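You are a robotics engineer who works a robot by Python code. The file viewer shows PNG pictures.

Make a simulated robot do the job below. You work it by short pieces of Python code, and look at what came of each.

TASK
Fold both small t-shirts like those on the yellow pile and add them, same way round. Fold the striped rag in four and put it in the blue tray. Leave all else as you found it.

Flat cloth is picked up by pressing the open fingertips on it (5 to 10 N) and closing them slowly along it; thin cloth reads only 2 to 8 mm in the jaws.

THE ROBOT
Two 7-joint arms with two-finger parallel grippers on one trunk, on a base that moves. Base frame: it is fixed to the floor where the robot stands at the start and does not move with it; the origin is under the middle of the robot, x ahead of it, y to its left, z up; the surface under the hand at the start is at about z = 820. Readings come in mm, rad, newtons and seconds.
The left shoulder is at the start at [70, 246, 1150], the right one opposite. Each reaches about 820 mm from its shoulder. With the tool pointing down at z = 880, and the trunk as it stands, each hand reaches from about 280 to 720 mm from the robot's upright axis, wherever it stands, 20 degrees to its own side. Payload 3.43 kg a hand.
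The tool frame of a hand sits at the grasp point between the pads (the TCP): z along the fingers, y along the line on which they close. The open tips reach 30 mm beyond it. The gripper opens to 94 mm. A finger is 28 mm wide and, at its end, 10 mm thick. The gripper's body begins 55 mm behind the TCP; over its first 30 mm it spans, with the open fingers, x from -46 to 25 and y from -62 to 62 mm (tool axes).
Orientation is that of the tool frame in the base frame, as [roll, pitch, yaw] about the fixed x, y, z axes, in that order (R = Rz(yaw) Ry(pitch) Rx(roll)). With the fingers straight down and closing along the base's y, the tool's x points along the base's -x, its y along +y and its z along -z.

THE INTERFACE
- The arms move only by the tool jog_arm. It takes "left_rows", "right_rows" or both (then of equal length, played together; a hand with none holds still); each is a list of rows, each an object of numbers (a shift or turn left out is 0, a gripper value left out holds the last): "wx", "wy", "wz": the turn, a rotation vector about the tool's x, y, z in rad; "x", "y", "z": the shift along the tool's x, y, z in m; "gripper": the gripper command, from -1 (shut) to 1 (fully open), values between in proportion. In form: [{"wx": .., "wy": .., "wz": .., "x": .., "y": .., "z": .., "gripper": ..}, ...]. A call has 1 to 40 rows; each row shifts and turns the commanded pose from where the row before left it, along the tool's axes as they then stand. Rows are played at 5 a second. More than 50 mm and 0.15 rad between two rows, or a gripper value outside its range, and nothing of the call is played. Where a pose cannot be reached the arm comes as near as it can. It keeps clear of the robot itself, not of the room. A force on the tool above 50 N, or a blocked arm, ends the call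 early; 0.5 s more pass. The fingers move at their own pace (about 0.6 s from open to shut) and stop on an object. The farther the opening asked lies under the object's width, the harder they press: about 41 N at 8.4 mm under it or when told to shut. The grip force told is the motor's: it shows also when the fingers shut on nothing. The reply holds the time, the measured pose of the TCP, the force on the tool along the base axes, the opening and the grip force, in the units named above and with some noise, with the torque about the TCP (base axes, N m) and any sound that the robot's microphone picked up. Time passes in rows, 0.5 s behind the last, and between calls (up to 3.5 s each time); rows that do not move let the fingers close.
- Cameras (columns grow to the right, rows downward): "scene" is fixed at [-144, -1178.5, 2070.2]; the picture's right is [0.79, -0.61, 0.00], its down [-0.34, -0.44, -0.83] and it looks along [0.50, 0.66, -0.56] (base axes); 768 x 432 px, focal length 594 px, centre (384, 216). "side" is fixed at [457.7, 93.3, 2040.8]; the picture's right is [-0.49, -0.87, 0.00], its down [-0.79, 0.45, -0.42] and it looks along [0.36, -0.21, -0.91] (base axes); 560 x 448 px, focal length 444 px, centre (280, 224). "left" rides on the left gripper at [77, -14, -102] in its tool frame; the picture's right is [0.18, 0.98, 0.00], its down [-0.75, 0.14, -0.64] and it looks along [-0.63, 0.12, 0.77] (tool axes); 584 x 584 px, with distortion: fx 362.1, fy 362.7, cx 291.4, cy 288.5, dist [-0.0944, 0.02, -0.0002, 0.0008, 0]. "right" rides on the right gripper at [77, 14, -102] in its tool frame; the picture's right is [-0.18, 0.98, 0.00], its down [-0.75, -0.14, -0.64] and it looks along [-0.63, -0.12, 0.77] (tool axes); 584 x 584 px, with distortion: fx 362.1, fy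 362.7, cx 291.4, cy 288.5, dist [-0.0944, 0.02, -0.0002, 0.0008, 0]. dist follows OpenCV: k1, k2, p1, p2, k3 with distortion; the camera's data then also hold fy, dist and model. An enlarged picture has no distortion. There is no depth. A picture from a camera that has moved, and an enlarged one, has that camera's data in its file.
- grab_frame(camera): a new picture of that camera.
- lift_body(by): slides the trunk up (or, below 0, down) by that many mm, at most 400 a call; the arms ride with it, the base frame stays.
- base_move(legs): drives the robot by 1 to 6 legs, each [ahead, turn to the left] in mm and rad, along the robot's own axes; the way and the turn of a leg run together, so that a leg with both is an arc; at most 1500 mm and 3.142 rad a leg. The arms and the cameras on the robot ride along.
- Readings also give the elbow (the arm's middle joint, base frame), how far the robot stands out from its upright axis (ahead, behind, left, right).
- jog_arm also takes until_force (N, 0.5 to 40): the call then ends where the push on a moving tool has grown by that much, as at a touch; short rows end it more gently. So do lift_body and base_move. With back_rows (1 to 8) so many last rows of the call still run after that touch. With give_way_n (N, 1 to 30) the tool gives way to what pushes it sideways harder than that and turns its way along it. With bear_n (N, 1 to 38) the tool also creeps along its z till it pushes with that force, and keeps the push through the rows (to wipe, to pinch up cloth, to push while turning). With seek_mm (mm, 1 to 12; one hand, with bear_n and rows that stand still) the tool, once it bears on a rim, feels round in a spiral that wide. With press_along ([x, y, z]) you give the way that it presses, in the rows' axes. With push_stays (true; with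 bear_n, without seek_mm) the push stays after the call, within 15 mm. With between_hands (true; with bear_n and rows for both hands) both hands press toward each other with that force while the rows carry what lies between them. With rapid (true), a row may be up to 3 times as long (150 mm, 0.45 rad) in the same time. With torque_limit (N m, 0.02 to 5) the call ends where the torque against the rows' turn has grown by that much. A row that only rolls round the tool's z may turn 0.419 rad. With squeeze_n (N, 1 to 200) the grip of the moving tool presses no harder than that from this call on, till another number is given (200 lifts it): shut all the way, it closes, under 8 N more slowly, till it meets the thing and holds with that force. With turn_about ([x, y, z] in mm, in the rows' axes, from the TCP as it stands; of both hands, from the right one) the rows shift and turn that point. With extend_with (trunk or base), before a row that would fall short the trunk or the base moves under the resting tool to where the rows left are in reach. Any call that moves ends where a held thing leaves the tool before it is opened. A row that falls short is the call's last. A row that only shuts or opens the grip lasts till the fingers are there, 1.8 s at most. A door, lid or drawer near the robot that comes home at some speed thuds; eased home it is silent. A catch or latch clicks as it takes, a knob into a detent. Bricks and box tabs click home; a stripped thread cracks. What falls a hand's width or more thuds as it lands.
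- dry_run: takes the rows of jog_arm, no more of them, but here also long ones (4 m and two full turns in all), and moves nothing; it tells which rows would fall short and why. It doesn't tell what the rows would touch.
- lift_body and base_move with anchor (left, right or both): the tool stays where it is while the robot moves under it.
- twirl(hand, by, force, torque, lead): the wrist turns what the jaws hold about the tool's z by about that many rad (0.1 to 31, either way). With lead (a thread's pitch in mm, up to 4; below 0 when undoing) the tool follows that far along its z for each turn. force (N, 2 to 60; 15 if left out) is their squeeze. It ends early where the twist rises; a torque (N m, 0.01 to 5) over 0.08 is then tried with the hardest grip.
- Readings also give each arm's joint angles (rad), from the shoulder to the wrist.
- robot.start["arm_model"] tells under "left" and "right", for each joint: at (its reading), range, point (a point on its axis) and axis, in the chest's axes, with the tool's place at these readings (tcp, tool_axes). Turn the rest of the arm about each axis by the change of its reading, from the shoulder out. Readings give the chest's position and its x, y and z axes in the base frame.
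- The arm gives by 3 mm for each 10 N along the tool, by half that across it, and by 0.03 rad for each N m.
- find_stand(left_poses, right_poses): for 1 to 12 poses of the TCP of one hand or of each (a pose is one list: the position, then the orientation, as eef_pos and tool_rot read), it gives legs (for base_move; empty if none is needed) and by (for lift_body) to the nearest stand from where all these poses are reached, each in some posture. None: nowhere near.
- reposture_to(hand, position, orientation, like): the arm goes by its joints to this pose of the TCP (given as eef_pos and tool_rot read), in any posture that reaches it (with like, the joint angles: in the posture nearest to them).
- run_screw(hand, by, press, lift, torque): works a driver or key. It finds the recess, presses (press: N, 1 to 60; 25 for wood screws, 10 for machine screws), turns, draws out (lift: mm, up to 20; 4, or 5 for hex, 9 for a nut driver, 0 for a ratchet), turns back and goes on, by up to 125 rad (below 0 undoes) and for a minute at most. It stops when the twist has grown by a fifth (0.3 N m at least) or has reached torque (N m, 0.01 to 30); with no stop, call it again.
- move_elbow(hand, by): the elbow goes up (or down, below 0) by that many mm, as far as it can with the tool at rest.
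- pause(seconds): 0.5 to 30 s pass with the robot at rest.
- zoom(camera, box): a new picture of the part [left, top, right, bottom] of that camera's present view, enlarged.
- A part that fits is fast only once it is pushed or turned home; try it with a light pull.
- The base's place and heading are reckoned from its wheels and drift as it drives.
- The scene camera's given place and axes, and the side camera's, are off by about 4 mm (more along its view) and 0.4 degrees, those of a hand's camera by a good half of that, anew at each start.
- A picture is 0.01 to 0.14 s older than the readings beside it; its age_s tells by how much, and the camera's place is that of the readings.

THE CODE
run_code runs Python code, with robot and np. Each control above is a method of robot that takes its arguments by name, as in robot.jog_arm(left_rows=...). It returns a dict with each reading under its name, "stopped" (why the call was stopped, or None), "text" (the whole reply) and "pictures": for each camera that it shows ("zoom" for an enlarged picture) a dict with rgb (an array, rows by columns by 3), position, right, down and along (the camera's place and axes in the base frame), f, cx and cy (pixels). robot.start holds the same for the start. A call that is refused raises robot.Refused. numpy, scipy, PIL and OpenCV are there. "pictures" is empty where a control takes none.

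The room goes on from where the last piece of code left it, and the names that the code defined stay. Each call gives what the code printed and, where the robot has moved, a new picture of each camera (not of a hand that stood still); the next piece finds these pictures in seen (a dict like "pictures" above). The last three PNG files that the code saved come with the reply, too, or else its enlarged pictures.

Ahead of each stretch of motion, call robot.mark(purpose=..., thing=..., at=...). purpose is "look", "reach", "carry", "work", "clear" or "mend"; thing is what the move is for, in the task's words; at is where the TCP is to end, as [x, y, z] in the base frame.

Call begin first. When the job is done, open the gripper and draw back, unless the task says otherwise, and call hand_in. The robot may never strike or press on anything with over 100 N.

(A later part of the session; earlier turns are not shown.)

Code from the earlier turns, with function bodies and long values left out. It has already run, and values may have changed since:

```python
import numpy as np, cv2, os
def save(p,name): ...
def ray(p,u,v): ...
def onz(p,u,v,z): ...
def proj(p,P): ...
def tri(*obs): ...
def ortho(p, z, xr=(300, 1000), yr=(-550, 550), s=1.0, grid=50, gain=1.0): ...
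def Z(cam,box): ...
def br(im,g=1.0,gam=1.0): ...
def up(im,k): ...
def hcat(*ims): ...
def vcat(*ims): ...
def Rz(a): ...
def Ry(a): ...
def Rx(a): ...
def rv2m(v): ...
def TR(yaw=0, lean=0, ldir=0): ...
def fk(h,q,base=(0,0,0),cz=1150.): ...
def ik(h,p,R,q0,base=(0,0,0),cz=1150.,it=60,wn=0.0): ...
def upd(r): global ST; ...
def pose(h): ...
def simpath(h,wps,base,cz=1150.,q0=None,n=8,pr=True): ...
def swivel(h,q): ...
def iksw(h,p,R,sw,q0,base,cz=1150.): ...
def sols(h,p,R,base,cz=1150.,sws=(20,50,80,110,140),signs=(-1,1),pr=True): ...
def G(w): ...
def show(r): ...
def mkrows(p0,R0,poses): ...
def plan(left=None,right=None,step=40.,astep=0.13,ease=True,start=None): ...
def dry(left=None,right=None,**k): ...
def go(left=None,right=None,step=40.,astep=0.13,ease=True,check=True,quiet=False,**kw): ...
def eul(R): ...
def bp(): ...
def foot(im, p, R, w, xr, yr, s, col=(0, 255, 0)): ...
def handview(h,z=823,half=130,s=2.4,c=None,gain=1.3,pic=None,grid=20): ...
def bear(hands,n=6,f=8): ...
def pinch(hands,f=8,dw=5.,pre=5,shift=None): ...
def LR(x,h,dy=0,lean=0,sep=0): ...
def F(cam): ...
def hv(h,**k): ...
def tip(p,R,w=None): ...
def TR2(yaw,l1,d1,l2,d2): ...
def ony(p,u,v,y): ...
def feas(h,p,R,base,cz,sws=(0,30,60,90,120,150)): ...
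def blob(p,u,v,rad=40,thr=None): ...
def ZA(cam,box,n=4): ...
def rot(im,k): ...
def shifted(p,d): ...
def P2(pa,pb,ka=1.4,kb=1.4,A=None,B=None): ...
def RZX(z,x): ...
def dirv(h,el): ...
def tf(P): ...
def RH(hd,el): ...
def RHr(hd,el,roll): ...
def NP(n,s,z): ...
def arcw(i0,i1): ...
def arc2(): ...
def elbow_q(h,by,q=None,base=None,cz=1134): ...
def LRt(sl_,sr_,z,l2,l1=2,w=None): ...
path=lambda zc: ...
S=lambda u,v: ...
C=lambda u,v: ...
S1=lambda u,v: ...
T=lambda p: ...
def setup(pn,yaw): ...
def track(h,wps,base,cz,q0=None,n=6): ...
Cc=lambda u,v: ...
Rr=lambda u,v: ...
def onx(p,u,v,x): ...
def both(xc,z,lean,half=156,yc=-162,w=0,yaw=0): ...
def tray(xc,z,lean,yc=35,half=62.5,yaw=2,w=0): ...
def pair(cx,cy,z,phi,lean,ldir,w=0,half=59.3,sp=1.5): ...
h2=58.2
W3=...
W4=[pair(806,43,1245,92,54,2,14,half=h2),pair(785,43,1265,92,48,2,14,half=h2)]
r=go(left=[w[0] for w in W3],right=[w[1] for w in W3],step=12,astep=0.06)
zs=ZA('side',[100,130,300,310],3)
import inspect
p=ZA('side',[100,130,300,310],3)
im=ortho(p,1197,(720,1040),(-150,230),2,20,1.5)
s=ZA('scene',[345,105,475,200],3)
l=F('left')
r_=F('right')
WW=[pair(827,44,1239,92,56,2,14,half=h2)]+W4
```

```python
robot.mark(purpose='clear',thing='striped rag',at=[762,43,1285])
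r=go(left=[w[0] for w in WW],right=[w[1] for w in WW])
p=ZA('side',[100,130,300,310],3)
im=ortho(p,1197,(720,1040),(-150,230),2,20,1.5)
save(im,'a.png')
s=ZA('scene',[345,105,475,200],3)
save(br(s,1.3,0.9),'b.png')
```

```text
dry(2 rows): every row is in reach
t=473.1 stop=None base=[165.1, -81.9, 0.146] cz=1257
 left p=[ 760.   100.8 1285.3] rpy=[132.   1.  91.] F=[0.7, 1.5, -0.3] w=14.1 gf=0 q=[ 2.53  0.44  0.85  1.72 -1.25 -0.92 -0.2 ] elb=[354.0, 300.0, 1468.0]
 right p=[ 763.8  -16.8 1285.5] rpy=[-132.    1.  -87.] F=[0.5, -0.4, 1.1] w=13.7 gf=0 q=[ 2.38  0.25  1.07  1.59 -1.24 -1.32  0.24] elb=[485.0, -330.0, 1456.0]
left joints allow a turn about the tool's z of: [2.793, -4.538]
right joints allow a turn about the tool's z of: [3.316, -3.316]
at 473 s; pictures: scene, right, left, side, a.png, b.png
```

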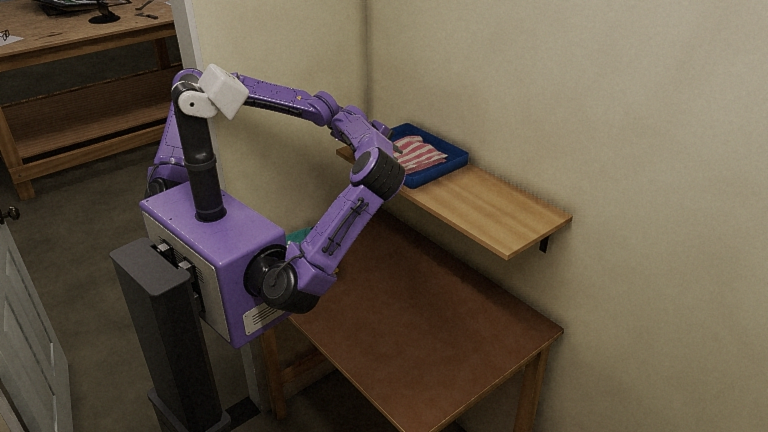

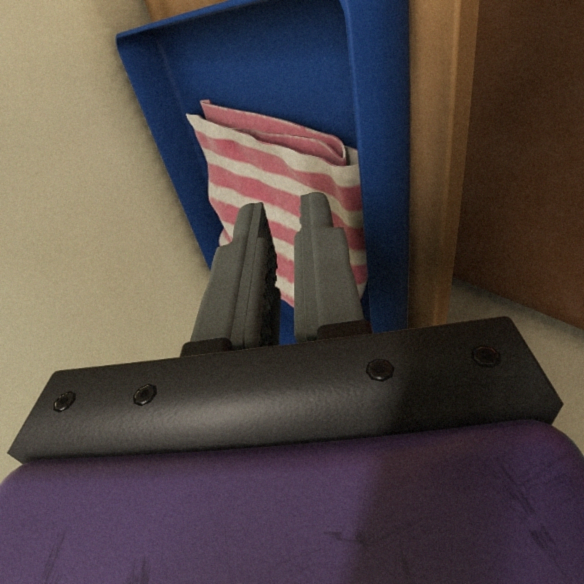

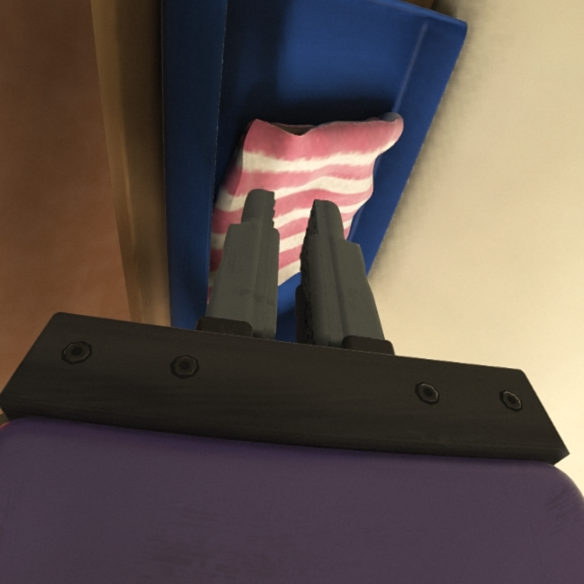

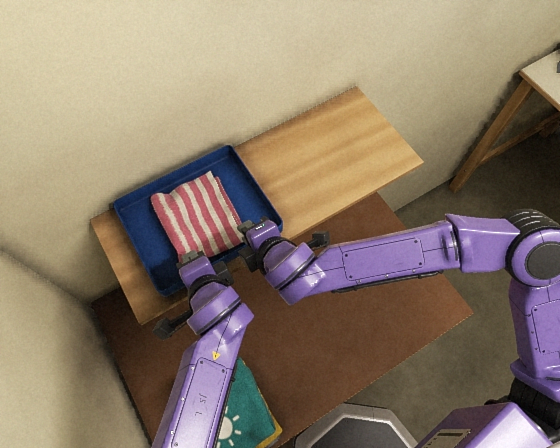

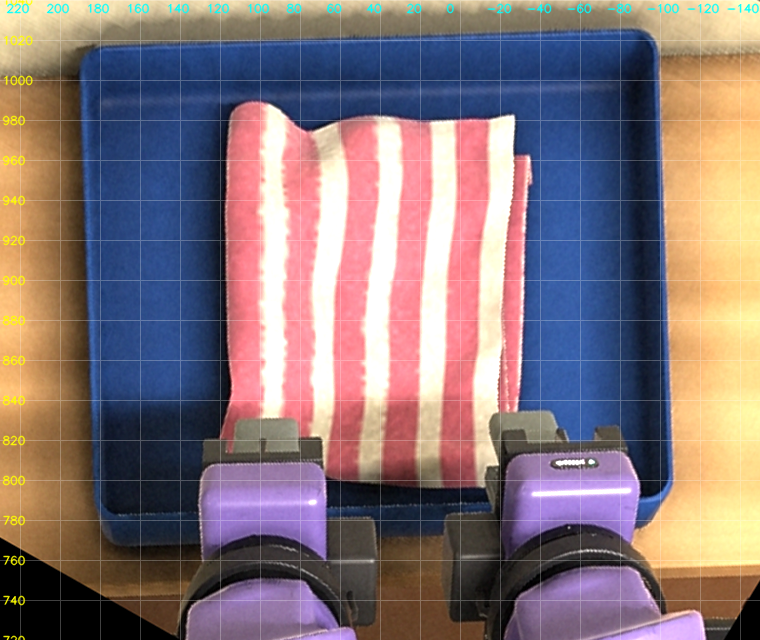

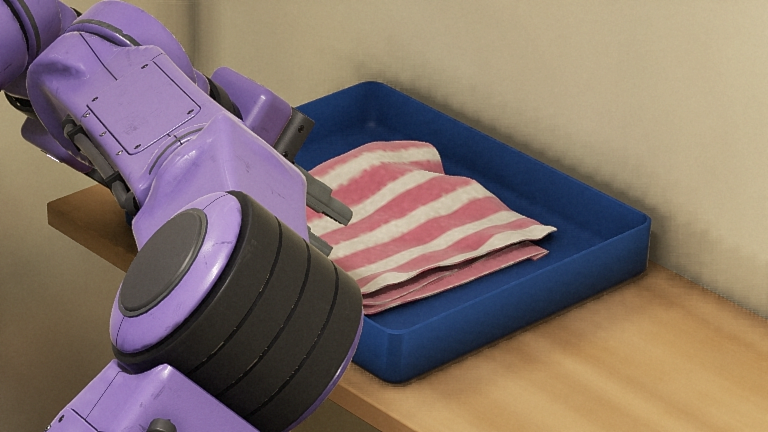

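```python
a=ZA('left',[180,80,440,320],3)
b=ZA('right',[160,70,420,330],3)
save(hcat(br(a,1.2,0.9),br(b,1.3,0.9)),'a.png')
s=ZA('scene',[390,125,460,180],4)
save(br(s,1.3,0.9),'b.png')
s2=ZA('side',[135,155,260,270],4)
save(br(s2,1.0,1.0),'c.png')
```

```text
at 473 s; pictures: a.png, b.png, c.png
```

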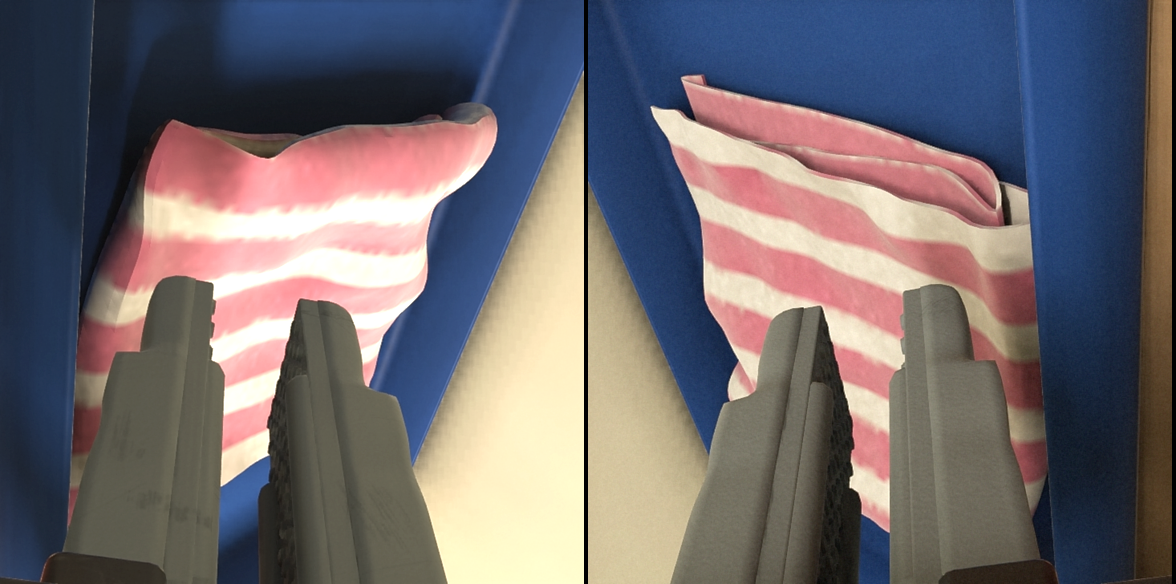

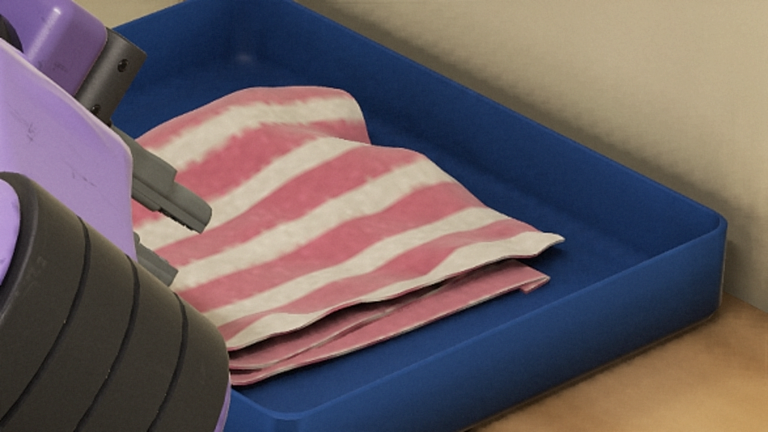

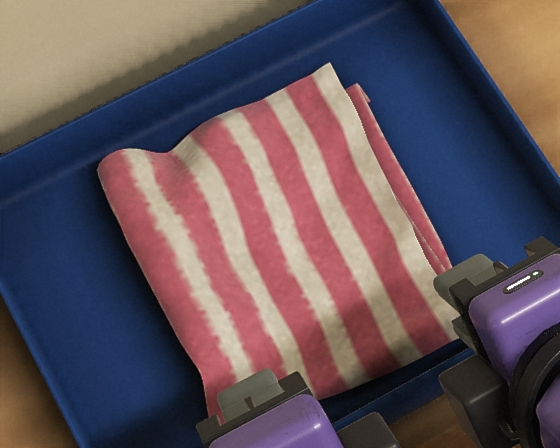

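```python
def ray_(p,u,v):
    d=np.array(p['along'])+np.array(p['right'])*(u-p['cx'])/p['f']+np.array(p['down'])*(v-p['cy'])/p['f']
    return np.array(p['position'],float),d/np.linalg.norm(d)
def tri_(lst):
    A=np.zeros((3,3));B=np.zeros(3);rs=[]
    for p,u,v in lst:
        o,d=ray_(p,u,v);M=np.eye(3)-np.outer(d,d);A+=M;B+=M@o;rs.append((o,M))
    X=np.linalg.solve(A,B)
    return X.round(1),[round(float(np.linalg.norm(M@(X-o))),1) for o,M in rs]
print(s['rgb'].shape,s2['rgb'].shape)
for nm,(a1,b1) in {'corner':((562,240),(330,63)),'w1a':((508,218),(288,88)),'w1b':((485,206),(268,98)),'w2a':((455,180),(243,108)),'w2b':((425,157),(222,114)),'w3a':((370,144),(195,128)),'w4a':((362,120),(148,151)),'w4b':((350,97),(125,149)),'low corner':((548,279),(358,83))}.items():
    print(nm,tri_([(s,*a1),(s2,*b1)]))
```

```text
(432, 768, 3) (448, 560, 3)
corner (array([ 981.3,  -27.8, 1205.4]), [4.8, 4.8])
w1a (array([ 978.4,   -0.3, 1204.5]), [4.5, 4.5])
w1b (array([ 977.8,   12.3, 1204.9]), [4.3, 4.3])
w2a (array([ 975.1,   27.5, 1210.8]), [4.4, 4.4])
w2b (array([ 971.6,   40.2, 1217.7]), [3.0, 3.0])
w3a (array([ 963.7,   58.5, 1221.3]), [1.5, 1.5])
w4a (array([ 974.3,   83.7, 1214.6]), [4.9, 4.9])
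w4b (array([ 977.5,   94.3, 1220. ]), [4.2, 4.2])
low corner (array([ 966.4,  -36.9, 1197.3]), [4.6, 4.6])
at 473 s; pictures: none, as the robot has not moved
```

```python
b=ZA('right',[180,85,370,185],4)
save(br(b,1.4,0.85),'a.png')
bb=ZA('right',[160,70,420,330],3)
def onz_(p,u,v,z):
    o,d=ray_(p,u,v);return (o+d*(z-o[2])/d[2]).round(1)
for nm,z,pts in [('top',1205,[(1025,225),(940,205),(860,175),(780,147),(700,122),(652,107)]),('l2',1201,[(1000,210),(975,185),(940,168),(860,152),(800,146),(780,145)]),('l3',1197,[(985,165),(900,132),(800,105),(685,78)])]:
    print(nm,[onz_(bb,u-588,v,z)[:2].tolist() for u,v in pts])
s3=ZA('scene',[405,145,450,178],6)
save(br(s3,1.6,0.75),'b.png')
```

```text
top [[799.5, -15.6], [827.9, -14.9], [859.2, -17.6], [896.6, -20.1], [942.6, -22.0], [975.4, -23.4]]
l2 [[810.8, -15.4], [818.6, -20.3], [830.5, -22.7], [862.4, -22.1], [891.6, -19.6], [902.6, -18.4]]
l3 [[818.4, -23.9], [848.6, -28.0], [892.4, -30.3], [958.7, -32.3]]
at 473 s; pictures: a.png, b.png
```

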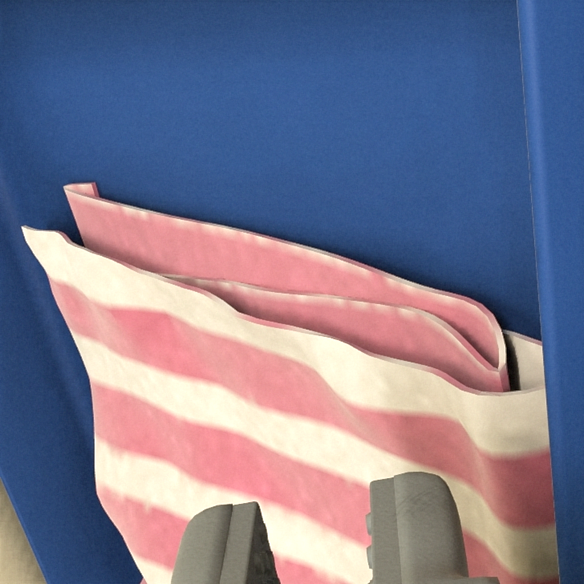

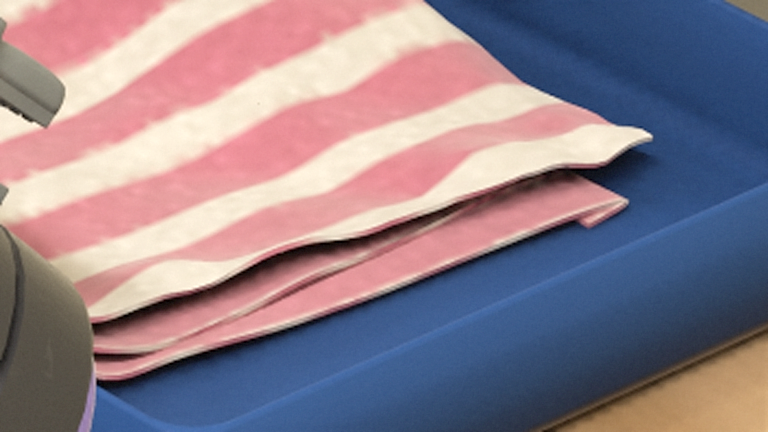

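```python
pL,RL=pose('left'); pR,RR=pose('right')
from scipy.spatial.transform import Rotation as Rot_
def rz(a): return Rot_.from_euler('z',a,degrees=True).as_matrix()
def ry(a): return Rot_.from_euler('y',a,degrees=True).as_matrix()
for cand in [((620,40,1320),(615,-170,1320)),((600,20,1310),(590,-200,1310)),((640,60,1320),(630,-140,1320))]:
    L=[(pL+np.array([-45,-10,22]),RL,40),(np.array(cand[0],float),rz(-12)@RL,94)]
    Rr=[(pR+np.array([-45,-35,22]),RR,40),(np.array(cand[1],float),RR,94)]
    print(cand, dry(left=L,right=Rr))
    print(track('left',[(w[0],w[1]) for w in L],bp(),1258))
```

```text
dry(7 rows): every row is in reach
((620, 40, 1320), (615, -170, 1320)) True
(np.float64(99.39868479081451), array([ 348.,  300., 1472.]))
dry(8 rows): every row is in reach
((600, 20, 1310), (590, -200, 1310)) True
(np.float64(99.39868479081451), array([ 348.,  300., 1472.]))
dry(6 rows): every row is in reach
((640, 60, 1320), (630, -140, 1320)) True
(np.float64(99.39868479081451), array([ 348.,  300., 1472.]))
at 473 s; pictures: scene, side
```

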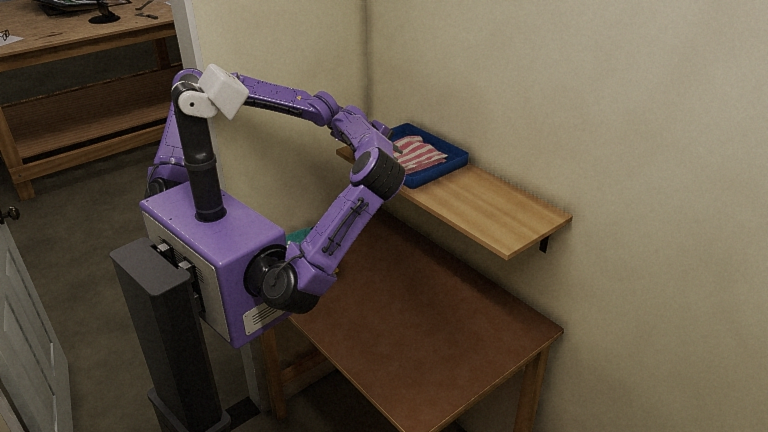

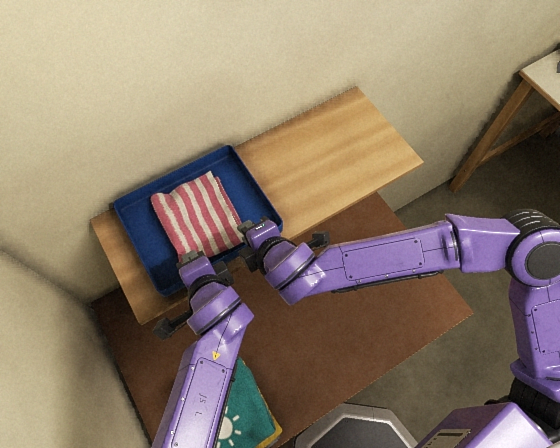

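```python
L=[(pL+np.array([-45,-10,22]),RL,40),(np.array([620,40,1320.]),rz(-12)@RL,94)]
Rr=[(pR+np.array([-45,-35,22]),RR,40),(np.array([615,-170,1320.]),RR,94)]
robot.mark(purpose='clear',thing='striped rag',at=[620,40,1320])
r=go(left=L,right=Rr)
p=ZA('side',[100,130,300,310],3)
save(ortho(p,1197,(720,1040),(-150,230),2,20,1.3),'a.png')
s=ZA('scene',[345,105,475,200],3)
save(br(s,1.3,0.9),'b.png')
q=ZA('side',[160,330,310,448],3)
save(br(q,1.3,0.9),'c.png')
```

```text
dry(7 rows): every row is in reach
t=475.1 stop=None base=[165.1, -81.9, 0.146] cz=1257
 left p=[ 620.2   40.5 1319.3] rpy=[132.   1.  79.] F=[1.0, 1.7, -0.6] w=94.0 gf=0 q=[ 2.69  0.67  1.07  2.14 -1.16 -1.09 -0.12] elb=[293.0, 346.0, 1471.0]
 right p=[ 615.8 -169.9 1319.9] rpy=[-132.    1.  -87.] F=[0.3, -0.7, 0.4] w=93.5 gf=0 q=[ 2.68  0.91  1.19  2.32 -1.07 -1.66  0.39] elb=[402.0, -509.0, 1431.0]
left joints allow a turn about the tool's z of: [2.967, -3.316]
right joints allow a turn about the tool's z of: [2.618, -4.014]
at 475 s; pictures: scene, right, left, side, a.png, b.png, c.png
```

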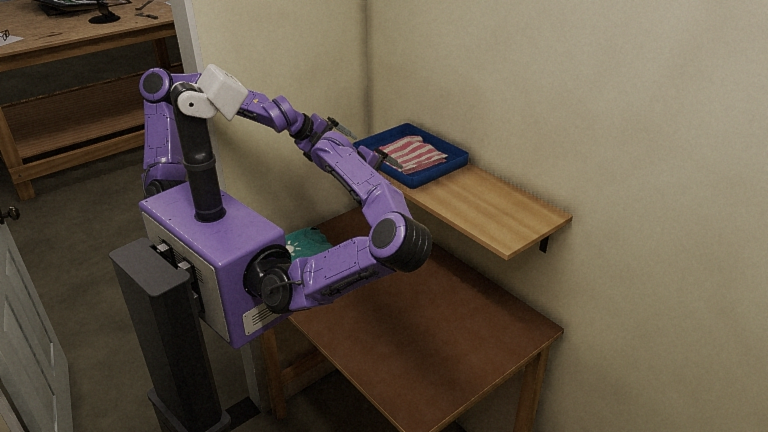

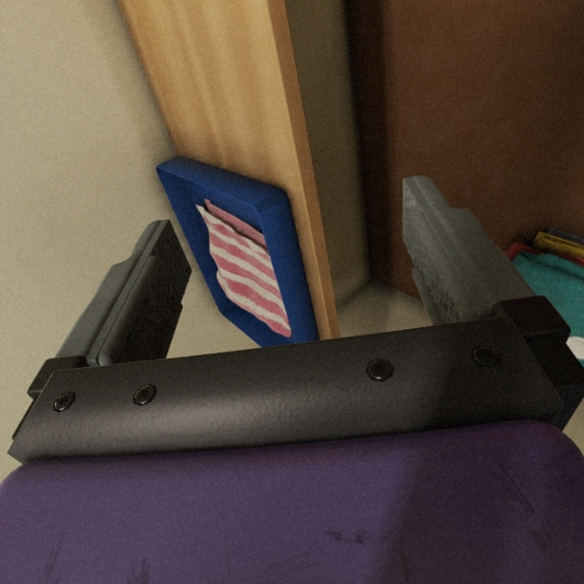

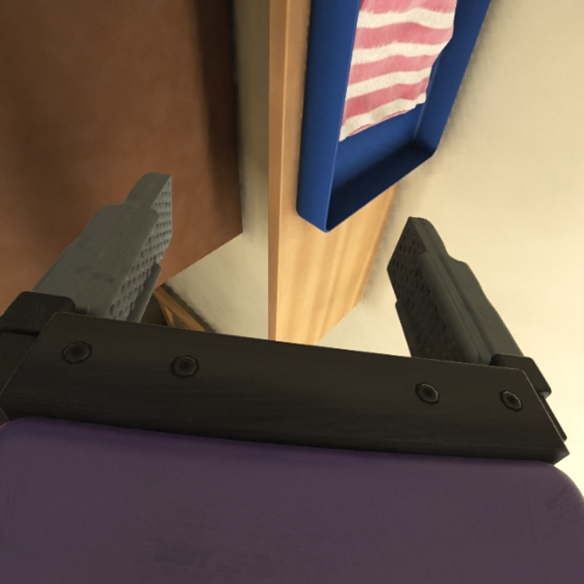

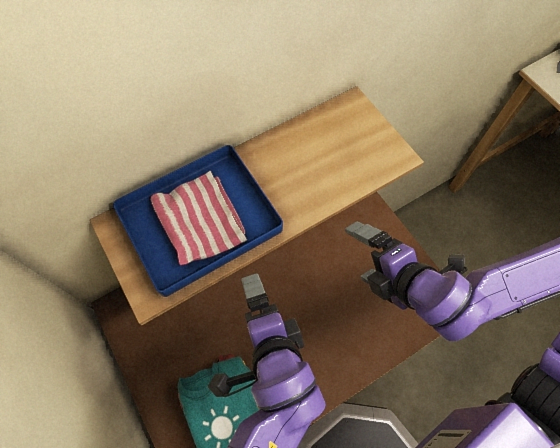

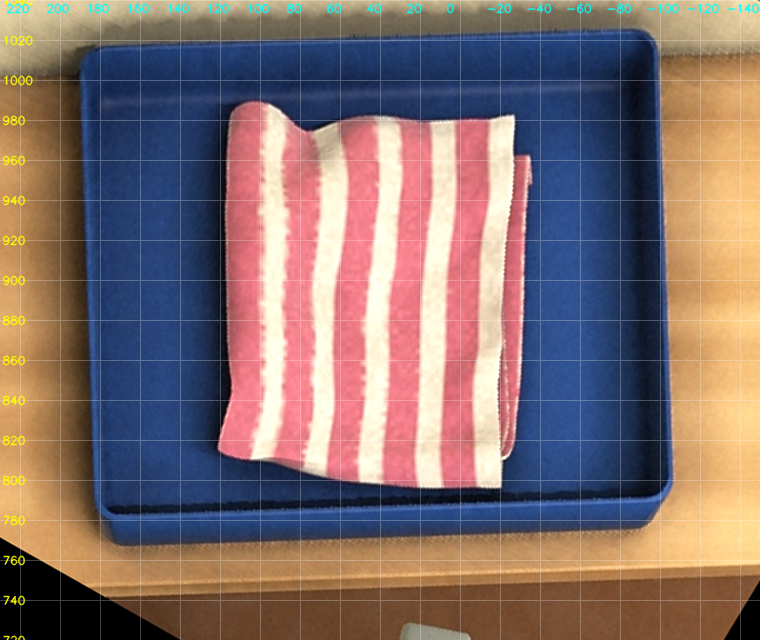

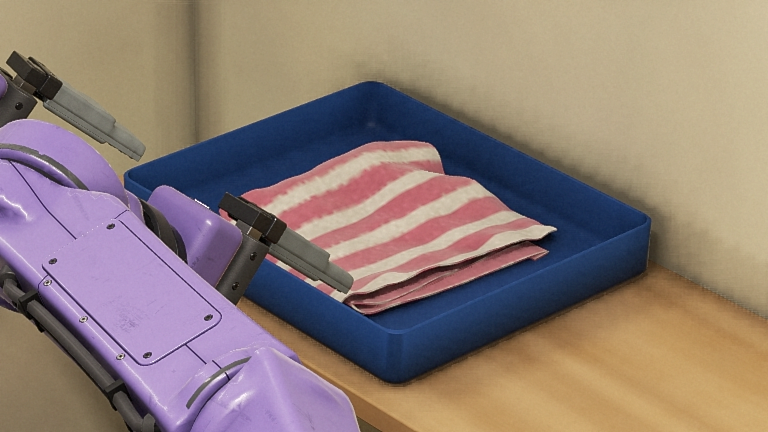

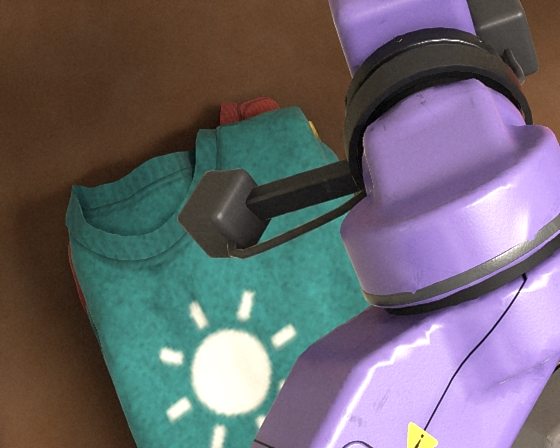

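```python
s0=robot.start['pictures']
n1=F('scene'); n2=F('side')
save(np.vstack([s0['scene']['rgb'],n1['rgb']]),'a.png')
save(np.hstack([s0['side']['rgb'],n2['rgb']]),'b.png')
z=ZA('right',[470,200,584,380],4)
save(br(z,1.6,0.8),'c.png')
```

```text
at 475 s; pictures: a.png, b.png, c.png
```

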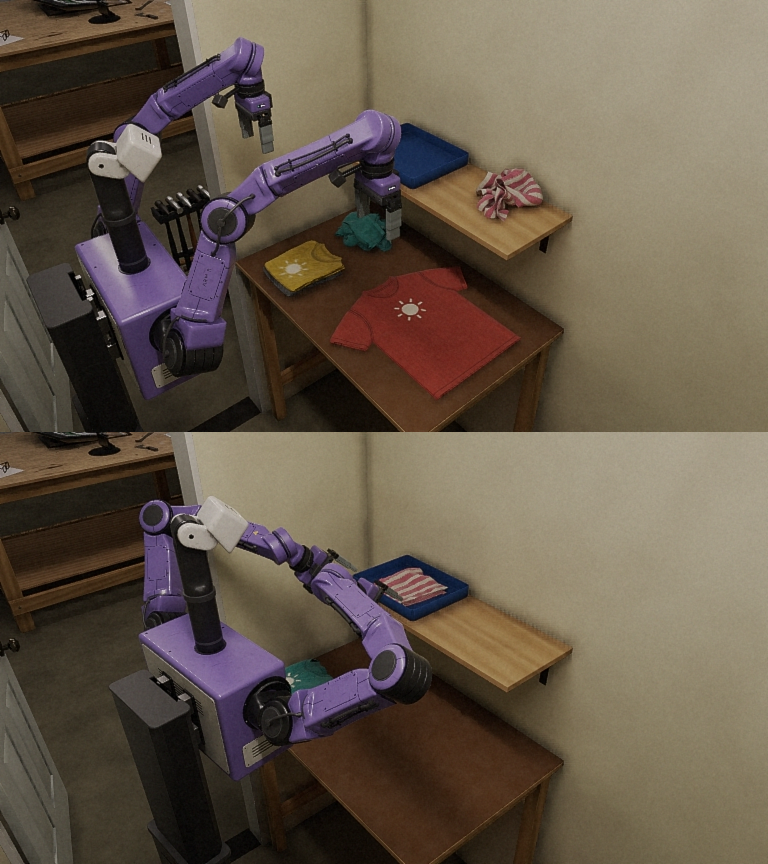

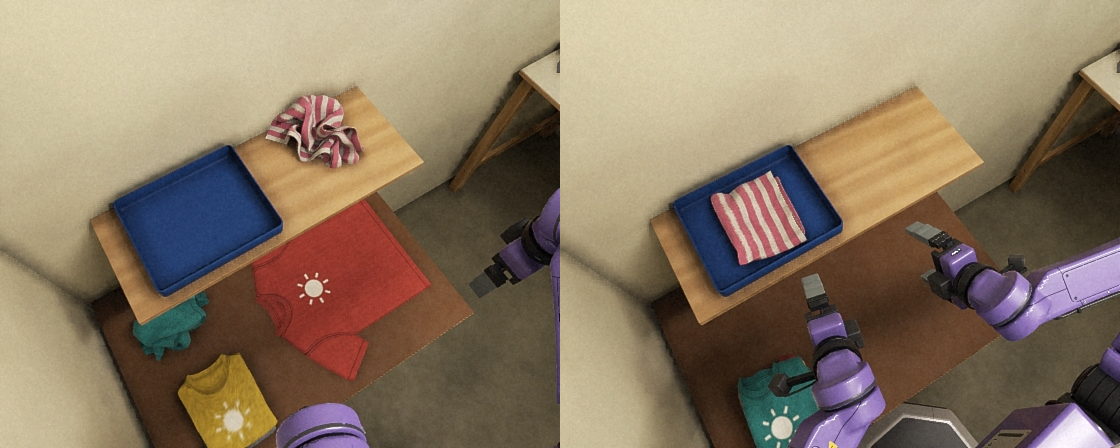

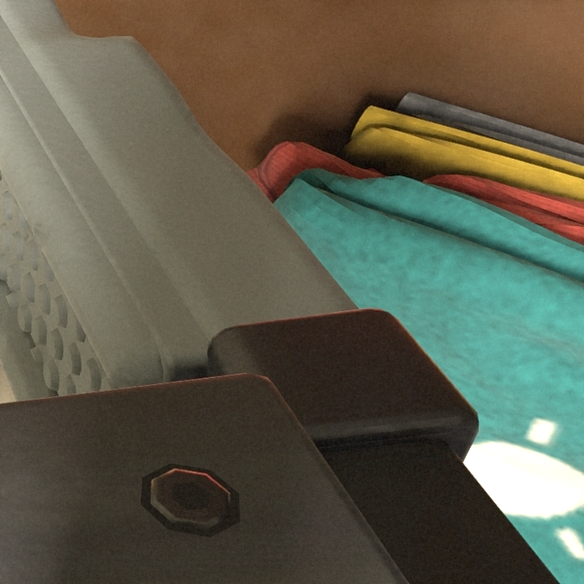

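Request:
hand_in()

```text
Handed in.
```

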